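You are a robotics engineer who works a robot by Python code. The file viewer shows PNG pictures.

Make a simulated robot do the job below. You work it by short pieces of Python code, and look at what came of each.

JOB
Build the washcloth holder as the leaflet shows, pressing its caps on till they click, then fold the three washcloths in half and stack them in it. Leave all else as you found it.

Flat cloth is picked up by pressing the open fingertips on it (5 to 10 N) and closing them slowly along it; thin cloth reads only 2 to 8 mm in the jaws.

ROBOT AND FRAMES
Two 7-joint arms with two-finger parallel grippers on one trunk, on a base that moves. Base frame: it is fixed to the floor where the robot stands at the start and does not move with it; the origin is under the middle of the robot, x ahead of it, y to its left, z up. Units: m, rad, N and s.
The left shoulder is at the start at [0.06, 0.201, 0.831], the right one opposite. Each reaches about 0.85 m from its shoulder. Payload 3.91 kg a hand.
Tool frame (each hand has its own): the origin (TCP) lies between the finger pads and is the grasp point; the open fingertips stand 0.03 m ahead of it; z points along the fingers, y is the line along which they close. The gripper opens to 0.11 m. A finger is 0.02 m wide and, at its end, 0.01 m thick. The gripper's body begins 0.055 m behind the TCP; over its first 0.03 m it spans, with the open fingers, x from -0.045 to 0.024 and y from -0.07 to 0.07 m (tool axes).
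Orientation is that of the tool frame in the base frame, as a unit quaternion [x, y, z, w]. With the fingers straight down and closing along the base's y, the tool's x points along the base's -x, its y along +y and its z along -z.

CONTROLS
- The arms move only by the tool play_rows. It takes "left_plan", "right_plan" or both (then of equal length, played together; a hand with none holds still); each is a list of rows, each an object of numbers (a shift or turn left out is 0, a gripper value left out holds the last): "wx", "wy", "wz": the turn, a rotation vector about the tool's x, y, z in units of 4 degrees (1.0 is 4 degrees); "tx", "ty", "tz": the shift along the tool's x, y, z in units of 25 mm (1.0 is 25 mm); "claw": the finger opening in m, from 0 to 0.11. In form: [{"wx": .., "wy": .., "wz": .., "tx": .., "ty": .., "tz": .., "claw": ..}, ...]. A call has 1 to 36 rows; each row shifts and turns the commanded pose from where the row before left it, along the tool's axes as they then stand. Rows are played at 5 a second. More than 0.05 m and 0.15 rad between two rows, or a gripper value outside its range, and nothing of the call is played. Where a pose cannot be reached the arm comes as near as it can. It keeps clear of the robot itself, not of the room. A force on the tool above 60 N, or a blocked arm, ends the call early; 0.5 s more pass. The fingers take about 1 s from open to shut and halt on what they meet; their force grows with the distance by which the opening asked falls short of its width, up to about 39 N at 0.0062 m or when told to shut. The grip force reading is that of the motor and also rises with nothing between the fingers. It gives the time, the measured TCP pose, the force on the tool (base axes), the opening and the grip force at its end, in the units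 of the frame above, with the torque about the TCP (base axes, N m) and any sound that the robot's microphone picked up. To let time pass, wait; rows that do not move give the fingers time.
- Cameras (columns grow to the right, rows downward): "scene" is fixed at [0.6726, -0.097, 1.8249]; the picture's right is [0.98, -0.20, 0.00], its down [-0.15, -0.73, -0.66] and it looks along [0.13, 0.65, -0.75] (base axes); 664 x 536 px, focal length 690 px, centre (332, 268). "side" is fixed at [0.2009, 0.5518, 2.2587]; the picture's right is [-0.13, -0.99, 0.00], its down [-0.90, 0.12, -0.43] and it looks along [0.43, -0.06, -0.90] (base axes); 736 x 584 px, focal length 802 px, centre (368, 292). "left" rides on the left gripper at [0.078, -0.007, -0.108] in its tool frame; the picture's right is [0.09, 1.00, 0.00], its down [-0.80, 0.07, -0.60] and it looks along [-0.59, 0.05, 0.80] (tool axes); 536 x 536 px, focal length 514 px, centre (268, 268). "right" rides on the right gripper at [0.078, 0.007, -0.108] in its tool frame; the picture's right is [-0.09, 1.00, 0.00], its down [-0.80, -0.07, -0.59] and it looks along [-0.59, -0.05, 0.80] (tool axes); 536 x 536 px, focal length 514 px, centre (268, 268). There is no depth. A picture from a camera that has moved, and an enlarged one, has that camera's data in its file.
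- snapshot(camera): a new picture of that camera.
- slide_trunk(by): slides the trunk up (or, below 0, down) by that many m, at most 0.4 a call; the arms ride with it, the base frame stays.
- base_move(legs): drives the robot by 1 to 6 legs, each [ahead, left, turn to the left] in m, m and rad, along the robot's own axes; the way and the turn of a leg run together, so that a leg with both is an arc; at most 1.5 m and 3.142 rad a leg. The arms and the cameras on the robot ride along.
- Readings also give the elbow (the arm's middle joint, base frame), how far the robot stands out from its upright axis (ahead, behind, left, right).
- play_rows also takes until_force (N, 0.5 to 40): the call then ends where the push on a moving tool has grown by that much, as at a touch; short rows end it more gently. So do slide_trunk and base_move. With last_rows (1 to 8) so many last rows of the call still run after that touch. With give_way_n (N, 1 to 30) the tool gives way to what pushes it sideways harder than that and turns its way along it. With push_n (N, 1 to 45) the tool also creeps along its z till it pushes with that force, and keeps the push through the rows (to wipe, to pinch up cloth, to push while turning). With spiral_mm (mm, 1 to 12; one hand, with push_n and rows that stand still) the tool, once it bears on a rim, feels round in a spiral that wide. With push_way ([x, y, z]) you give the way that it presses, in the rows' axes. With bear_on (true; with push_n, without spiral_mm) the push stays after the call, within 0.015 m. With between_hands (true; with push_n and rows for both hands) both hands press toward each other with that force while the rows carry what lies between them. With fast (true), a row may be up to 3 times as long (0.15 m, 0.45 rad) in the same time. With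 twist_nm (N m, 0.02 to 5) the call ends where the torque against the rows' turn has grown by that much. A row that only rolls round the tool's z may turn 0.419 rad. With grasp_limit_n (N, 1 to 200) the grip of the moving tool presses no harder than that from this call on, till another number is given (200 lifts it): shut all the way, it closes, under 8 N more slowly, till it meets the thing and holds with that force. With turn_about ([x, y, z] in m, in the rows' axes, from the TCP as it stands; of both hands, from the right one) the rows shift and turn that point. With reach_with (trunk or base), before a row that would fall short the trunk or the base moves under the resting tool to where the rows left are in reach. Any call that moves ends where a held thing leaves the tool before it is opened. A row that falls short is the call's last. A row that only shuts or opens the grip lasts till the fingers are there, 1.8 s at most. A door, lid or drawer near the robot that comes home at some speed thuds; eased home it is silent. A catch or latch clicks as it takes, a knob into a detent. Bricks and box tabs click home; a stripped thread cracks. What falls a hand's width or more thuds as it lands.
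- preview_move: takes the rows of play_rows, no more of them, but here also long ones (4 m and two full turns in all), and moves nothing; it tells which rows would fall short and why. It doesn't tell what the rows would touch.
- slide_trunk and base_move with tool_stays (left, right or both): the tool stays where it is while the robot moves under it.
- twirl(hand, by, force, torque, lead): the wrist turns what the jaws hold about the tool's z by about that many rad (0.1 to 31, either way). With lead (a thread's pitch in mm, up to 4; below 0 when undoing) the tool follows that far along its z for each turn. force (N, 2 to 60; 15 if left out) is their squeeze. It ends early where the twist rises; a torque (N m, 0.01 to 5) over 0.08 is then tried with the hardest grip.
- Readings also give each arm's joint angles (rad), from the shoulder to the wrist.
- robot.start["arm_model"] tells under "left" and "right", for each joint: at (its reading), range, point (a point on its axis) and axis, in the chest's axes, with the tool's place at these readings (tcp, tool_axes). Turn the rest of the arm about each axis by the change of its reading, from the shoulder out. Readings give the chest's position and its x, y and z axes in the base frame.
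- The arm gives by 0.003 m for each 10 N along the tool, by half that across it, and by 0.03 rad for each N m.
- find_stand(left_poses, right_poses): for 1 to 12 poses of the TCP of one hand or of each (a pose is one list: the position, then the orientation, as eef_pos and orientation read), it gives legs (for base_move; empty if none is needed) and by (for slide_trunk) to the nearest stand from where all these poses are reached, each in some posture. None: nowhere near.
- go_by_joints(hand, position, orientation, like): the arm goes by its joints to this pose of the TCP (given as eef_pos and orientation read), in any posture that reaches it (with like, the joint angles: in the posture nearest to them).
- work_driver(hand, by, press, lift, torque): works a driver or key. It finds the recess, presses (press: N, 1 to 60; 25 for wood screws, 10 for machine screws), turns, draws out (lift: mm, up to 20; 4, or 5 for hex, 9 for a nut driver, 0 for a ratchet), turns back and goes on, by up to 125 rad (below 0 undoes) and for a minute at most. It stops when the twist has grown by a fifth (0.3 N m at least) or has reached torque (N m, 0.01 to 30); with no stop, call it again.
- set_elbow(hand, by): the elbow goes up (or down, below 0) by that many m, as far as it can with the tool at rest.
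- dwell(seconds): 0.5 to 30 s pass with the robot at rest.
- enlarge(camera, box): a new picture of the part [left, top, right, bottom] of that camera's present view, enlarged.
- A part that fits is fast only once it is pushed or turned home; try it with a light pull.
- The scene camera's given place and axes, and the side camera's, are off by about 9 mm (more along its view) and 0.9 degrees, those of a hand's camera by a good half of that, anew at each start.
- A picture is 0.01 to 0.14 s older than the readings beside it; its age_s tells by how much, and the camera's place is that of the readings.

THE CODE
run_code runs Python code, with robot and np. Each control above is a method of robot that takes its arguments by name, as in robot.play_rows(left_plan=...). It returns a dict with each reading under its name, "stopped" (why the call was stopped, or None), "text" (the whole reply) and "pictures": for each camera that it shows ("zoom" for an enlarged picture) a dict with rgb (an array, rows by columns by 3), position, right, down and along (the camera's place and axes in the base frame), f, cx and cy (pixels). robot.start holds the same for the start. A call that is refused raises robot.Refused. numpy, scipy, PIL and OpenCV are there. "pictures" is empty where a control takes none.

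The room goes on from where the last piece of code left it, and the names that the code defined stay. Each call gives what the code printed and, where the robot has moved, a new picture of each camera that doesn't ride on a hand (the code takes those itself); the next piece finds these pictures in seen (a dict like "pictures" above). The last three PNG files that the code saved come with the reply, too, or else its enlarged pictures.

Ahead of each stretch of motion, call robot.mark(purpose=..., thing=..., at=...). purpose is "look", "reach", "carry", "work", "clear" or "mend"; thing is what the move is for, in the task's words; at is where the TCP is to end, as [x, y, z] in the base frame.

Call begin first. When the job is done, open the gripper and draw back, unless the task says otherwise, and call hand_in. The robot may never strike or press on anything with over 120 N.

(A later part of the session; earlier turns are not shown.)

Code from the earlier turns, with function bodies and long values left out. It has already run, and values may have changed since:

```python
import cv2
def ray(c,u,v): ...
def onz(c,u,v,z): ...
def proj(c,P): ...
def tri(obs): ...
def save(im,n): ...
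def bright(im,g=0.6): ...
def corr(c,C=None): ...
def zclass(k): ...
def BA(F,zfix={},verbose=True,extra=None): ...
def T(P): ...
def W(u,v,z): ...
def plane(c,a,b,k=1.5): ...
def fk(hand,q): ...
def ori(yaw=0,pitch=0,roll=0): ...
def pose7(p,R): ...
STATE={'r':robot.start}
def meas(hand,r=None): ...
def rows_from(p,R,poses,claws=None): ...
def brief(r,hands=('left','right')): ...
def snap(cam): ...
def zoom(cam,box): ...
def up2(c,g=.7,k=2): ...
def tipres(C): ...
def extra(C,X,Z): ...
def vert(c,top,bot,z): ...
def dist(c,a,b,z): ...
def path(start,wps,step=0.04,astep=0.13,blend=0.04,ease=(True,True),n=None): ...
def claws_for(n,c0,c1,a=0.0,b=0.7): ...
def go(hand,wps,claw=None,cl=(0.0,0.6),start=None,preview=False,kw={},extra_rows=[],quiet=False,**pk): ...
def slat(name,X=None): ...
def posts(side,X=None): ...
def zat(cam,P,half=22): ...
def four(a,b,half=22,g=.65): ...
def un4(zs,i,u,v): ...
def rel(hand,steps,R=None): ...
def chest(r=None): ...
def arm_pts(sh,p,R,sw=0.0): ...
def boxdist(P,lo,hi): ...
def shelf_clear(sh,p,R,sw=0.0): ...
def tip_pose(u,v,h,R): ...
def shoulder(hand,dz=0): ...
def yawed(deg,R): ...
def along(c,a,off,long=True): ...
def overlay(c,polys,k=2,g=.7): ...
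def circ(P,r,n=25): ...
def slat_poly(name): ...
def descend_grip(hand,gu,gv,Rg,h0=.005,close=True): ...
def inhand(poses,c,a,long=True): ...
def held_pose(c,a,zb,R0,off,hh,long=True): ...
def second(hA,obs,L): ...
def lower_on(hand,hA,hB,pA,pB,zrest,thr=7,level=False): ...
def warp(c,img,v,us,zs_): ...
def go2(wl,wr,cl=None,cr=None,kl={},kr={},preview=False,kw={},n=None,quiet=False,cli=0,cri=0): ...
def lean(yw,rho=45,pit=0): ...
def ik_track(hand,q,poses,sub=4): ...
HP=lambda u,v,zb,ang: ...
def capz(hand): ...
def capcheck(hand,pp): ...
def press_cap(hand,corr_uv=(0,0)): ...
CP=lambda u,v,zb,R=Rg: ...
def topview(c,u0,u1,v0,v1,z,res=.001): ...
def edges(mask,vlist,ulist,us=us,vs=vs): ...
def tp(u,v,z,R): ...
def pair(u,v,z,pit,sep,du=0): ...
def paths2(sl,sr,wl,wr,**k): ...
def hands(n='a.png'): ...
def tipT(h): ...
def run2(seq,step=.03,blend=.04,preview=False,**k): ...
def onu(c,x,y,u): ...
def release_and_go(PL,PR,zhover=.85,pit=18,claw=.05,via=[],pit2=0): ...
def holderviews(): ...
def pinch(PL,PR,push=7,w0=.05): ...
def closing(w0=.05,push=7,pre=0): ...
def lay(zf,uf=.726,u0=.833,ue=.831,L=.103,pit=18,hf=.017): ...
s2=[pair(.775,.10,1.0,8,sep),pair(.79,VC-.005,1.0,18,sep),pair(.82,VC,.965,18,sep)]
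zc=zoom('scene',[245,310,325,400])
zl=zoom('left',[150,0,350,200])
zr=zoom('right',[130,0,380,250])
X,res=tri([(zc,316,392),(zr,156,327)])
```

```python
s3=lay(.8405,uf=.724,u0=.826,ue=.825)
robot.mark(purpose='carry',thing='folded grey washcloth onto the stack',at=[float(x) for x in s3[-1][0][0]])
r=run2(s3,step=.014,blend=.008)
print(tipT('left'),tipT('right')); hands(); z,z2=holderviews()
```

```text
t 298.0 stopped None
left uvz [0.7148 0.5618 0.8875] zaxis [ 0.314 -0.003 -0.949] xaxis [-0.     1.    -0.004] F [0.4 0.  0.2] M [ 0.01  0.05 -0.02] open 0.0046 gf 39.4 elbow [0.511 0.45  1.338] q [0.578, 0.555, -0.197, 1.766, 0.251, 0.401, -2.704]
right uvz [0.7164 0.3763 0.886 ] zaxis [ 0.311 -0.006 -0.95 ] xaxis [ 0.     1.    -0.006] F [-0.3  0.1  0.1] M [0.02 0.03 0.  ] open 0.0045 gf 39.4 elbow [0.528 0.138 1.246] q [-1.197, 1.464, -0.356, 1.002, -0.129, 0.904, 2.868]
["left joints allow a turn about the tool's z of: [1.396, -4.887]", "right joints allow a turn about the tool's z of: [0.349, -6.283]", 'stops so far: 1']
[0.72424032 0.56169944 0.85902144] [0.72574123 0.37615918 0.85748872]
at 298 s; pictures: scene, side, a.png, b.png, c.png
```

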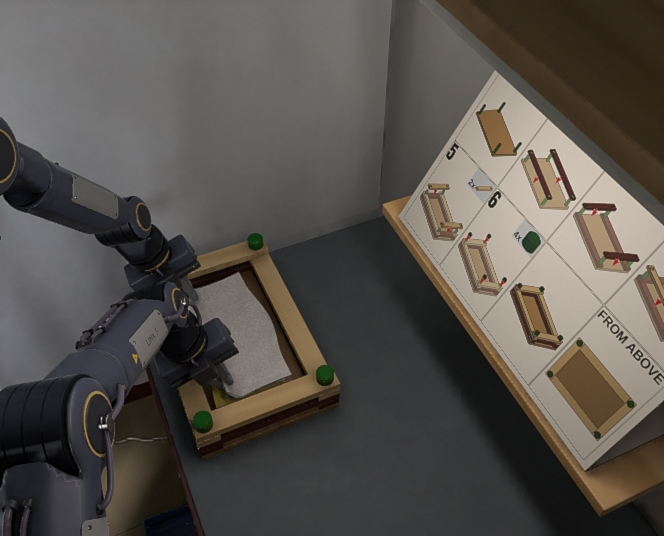

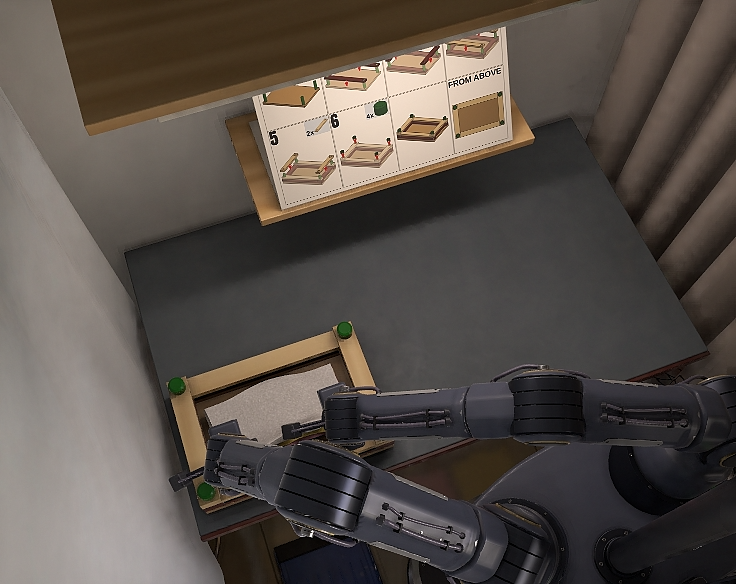

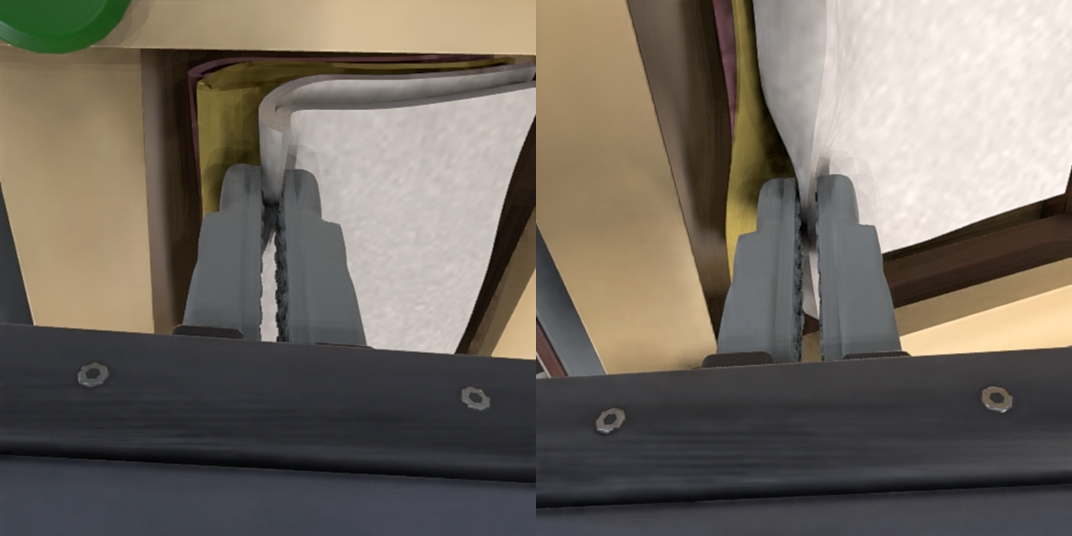

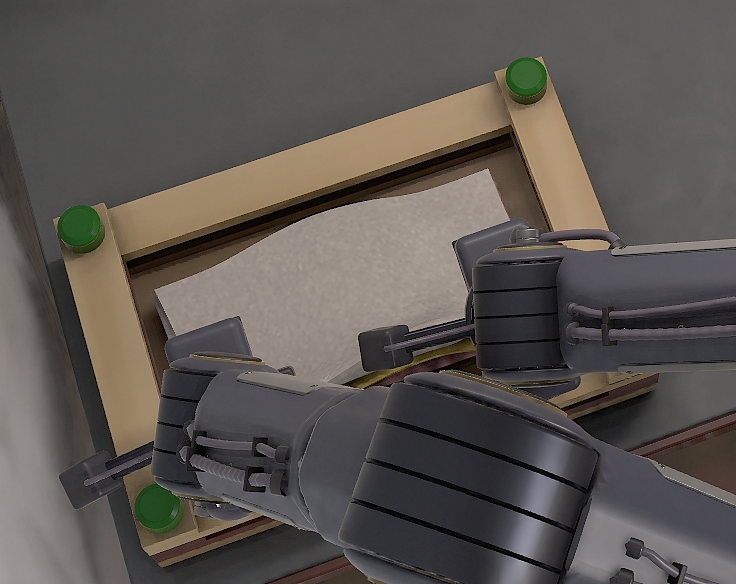

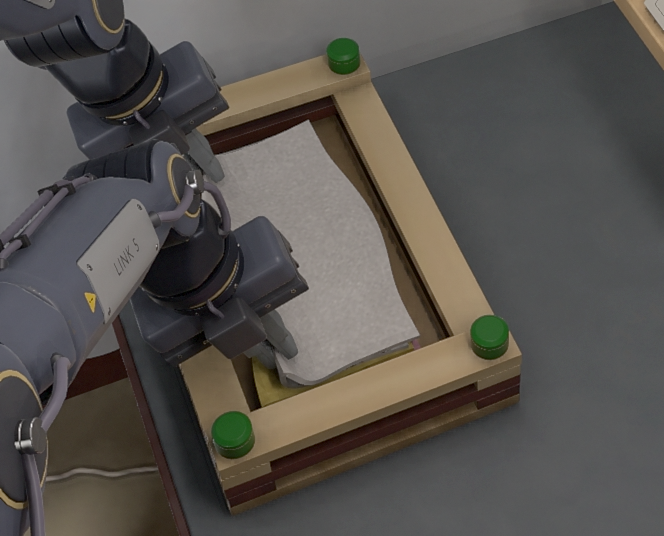

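```python
tl,tr=tipT('left'),tipT('right'); m=(tl+tr)/2; s0=float(tl[1]-tr[1])
h=.036
first=[pair(m[0]-.3*h,m[1],m[2]+h,18,s0)]
sl,sr=meas('left'),meas('right')
pl,pr=paths2(sl,sr,[s[0] for s in first],[s[1] for s in first],step=.016,ease=(True,False)); n1=len(pl)
seq=[pair(.728,m[1]-.02,.945,12,s0),pair(.75,.17,.95,5,s0+.01),pair(.76,.02,.95,0,s0+.03)]
pl2,pr2=paths2(pl[-1],pr[-1],[s[0] for s in seq],[s[1] for s in seq],step=.043,blend=.04,ease=(False,True))
L,Rr=rows_from(*sl,pl+pl2),rows_from(*sr,pr+pr2)
L[n1+4]['claw']=.08; Rr[n1+4]['claw']=.08
rr=robot.preview_move(left_plan=L,right_plan=Rr); print(len(L),rr['text']); assert 'every row' in rr['text']
robot.mark(purpose='clear',thing='grey washcloth and holder',at=[float(x) for x in seq[-1][0][0]])
r=robot.play_rows(left_plan=[dict(claw=.02)],right_plan=[dict(claw=.02)]); STATE['r']=r; print(r['stopped'],r['left_opening'],r['right_opening'])
r=robot.play_rows(left_plan=L,right_plan=Rr); brief(r)
print(tipT('left'),tipT('right')); z,z2=holderviews()
```

```text
18 every row is in reach
None 0.0204 0.0196
t 303.5 stopped None
left uvz [0.7612 0.1282 0.977 ] zaxis [-0.005  0.003 -1.   ] xaxis [-0.002  1.     0.003] F [-0.2 -0.8  0.2] M [-0.   -0.02  0.  ] open 0.08 gf 0.0 elbow [0.553 0.217 1.396] q [-0.742, 0.688, -0.347, 1.834, -0.138, 0.815, -1.159]
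right uvz [ 0.7578 -0.0893  0.9763] zaxis [ 0.003  0.005 -1.   ] xaxis [0.006 1.    0.005] F [ 0.5  0.3 -0.2] M [-0.    0.03  0.02] open 0.0804 gf 0.1 elbow [ 0.567 -0.175  1.416] q [-0.564, 0.426, -0.489, 2.093, -0.229, 0.714, 2.004]
["left joints allow a turn about the tool's z of: [2.443, -5.236]", "right joints allow a turn about the tool's z of: [2.269, -5.76]", 'stops so far: 1']
[0.76108468 0.12830356 0.9470006 ] [ 0.75787214 -0.0891669   0.9463006 ]
at 303 s; pictures: scene, side, b.png, c.png
```

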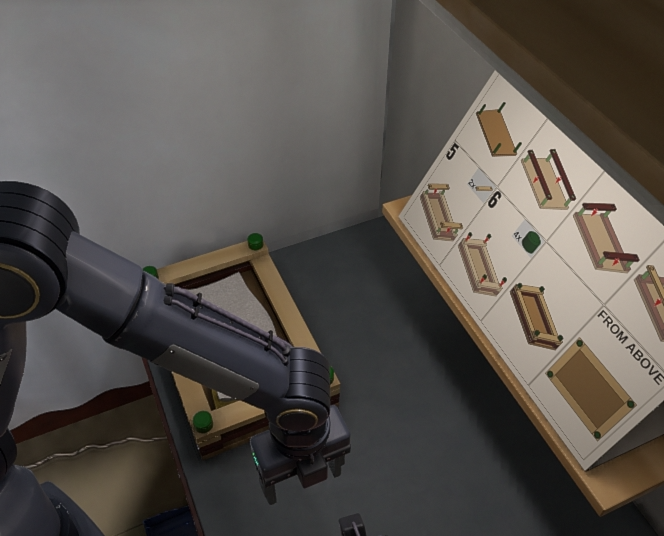

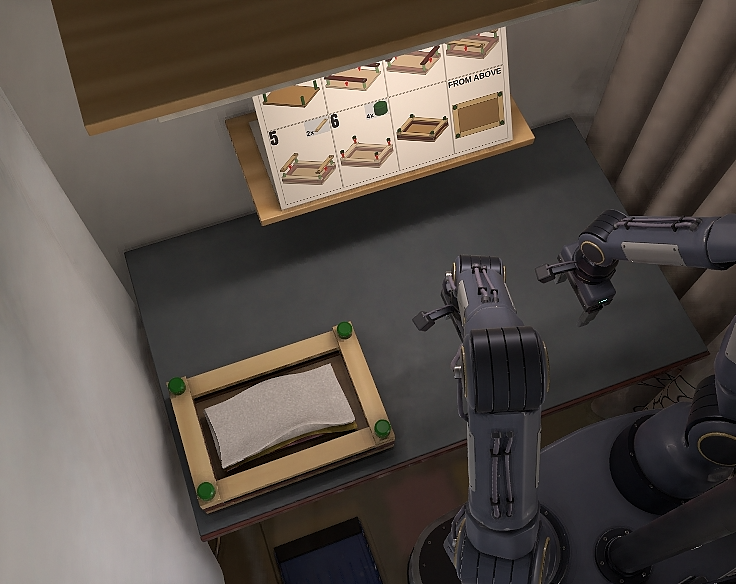

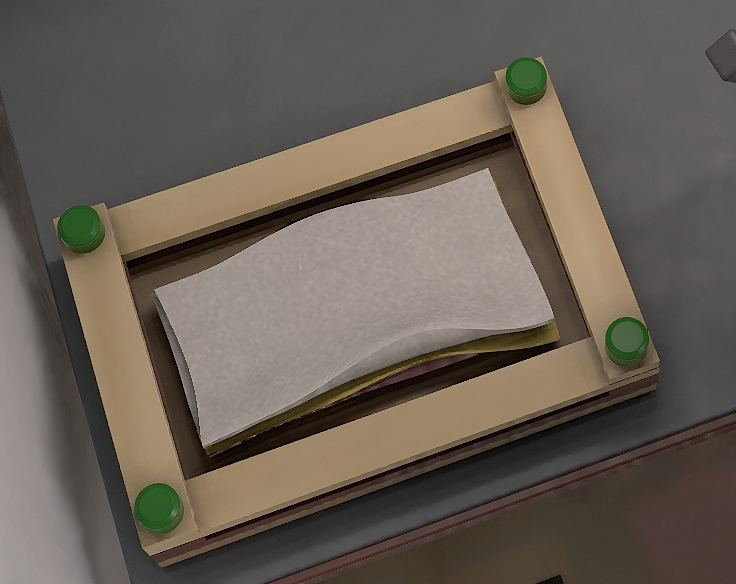

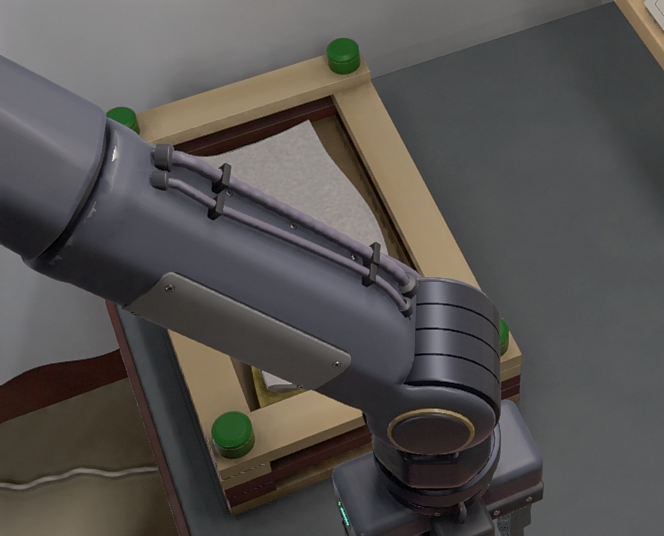

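```python
im,us,vs=topview(z,.63,.91,.26,.68,.853)
g=cv2.GaussianBlur(im.astype(np.float32),(0,0),1.2)
mk=(g[...,2]>.8*g[140,210,2])&(g[...,0]-g[...,2]<25)
print(g[140,210]); m_=edges(mk,[.36,.40,.47,.54,.58],[.73,.77,.81],us,vs)
st=robot.start['pictures']
s=snap('side'); c=snap('scene')
save(np.hstack([bright(st['side']['rgb'],.8),bright(s['rgb'],.8)]),'a.png')
save(np.hstack([bright(st['scene']['rgb'],.8),bright(c['rgb'],.8)]),'b.png')
zl=zoom('side',[245,30,525,215]); save(np.hstack([bright(zl['rgb'],.9),cv2.resize(bright(im,.7),(876,584))]),'c.png')
```

```text
[136.82886  123.86937  116.030785]
 v 0.36 u 0.711 0.828 mid 0.7695
 v 0.4 u 0.723 0.827 mid 0.775
 v 0.47 u 0.725 0.835 mid 0.78
 v 0.54 u 0.713 0.825 mid 0.769
 v 0.58 u 0.709 0.821 mid 0.765
 u 0.73 v 0.345 0.588 mid 0.4665
 u 0.77 v 0.348 0.586 mid 0.467
 u 0.81 v 0.352 0.591 mid 0.4715
at 303 s; pictures: a.png, b.png, c.png
```

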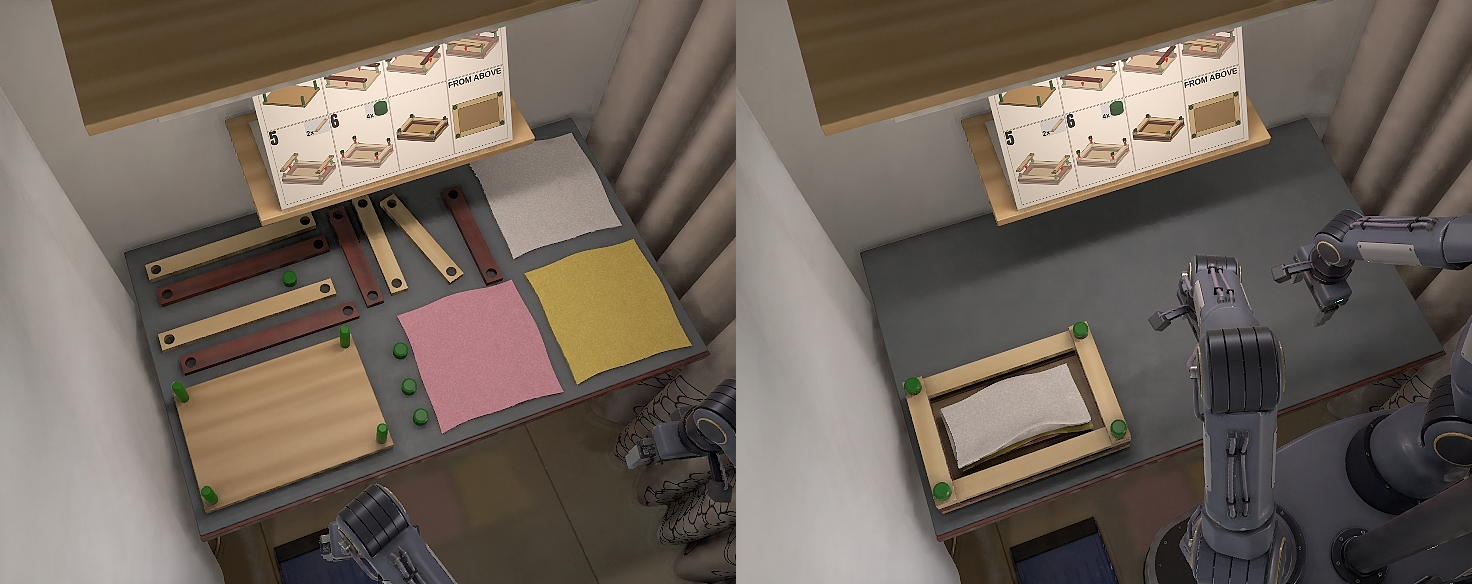

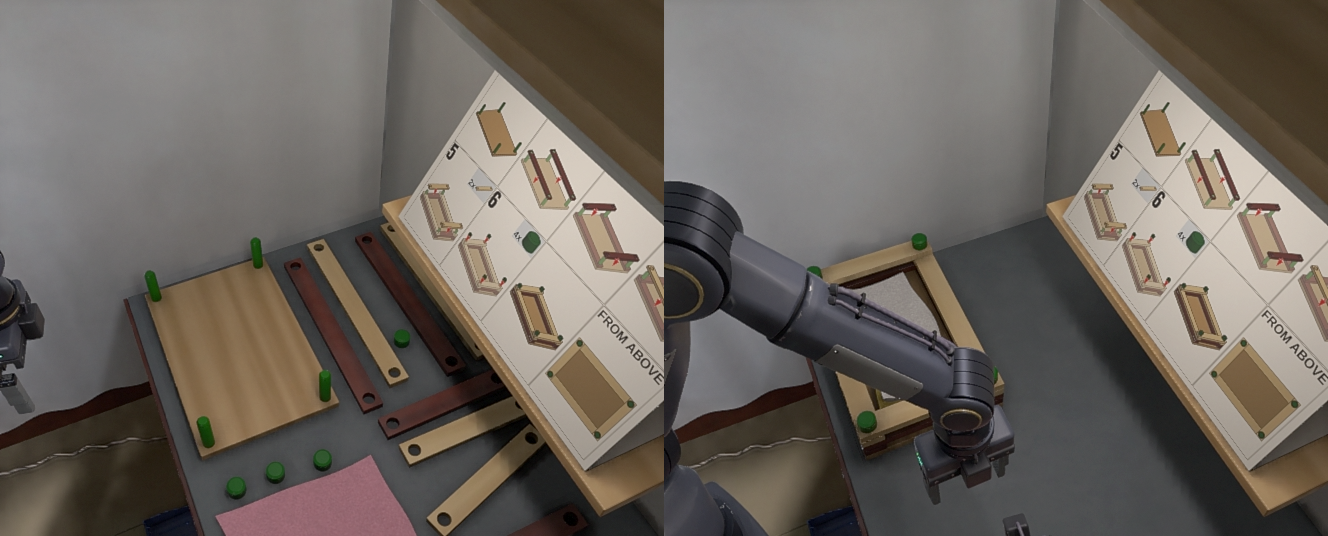

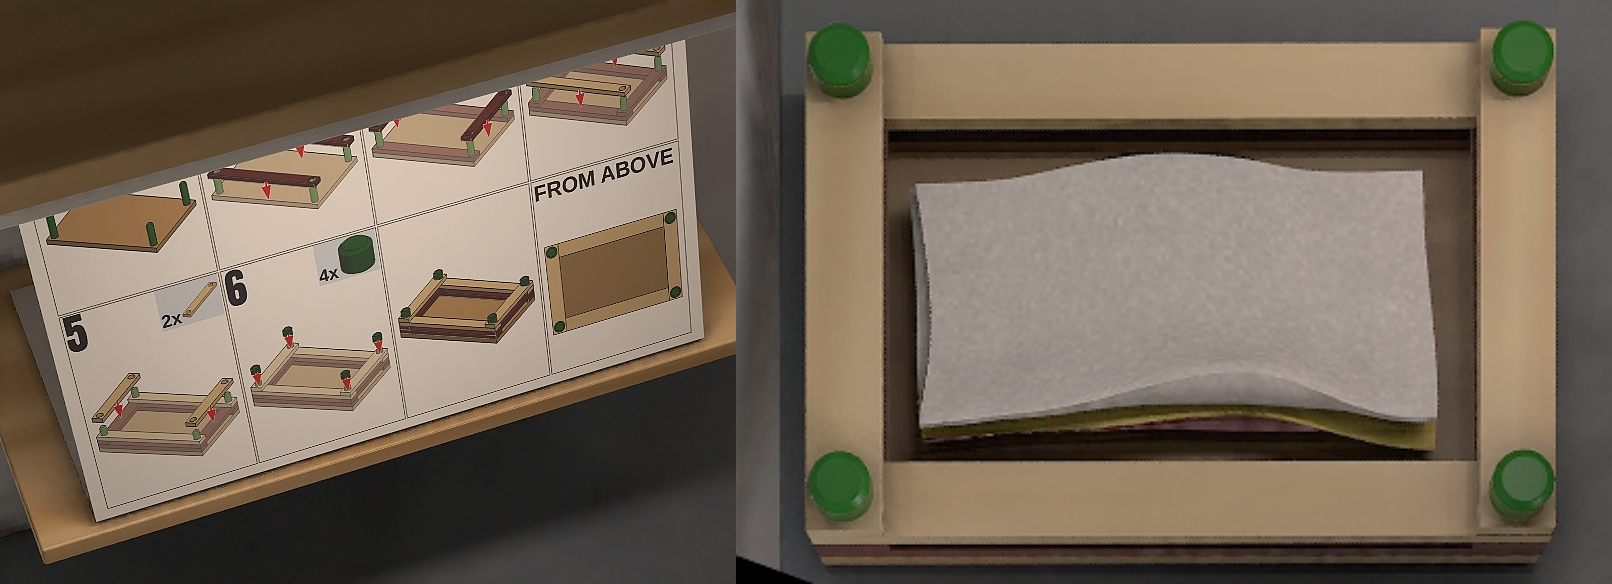

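Request:
hand_in()

```text
Handed in.
```

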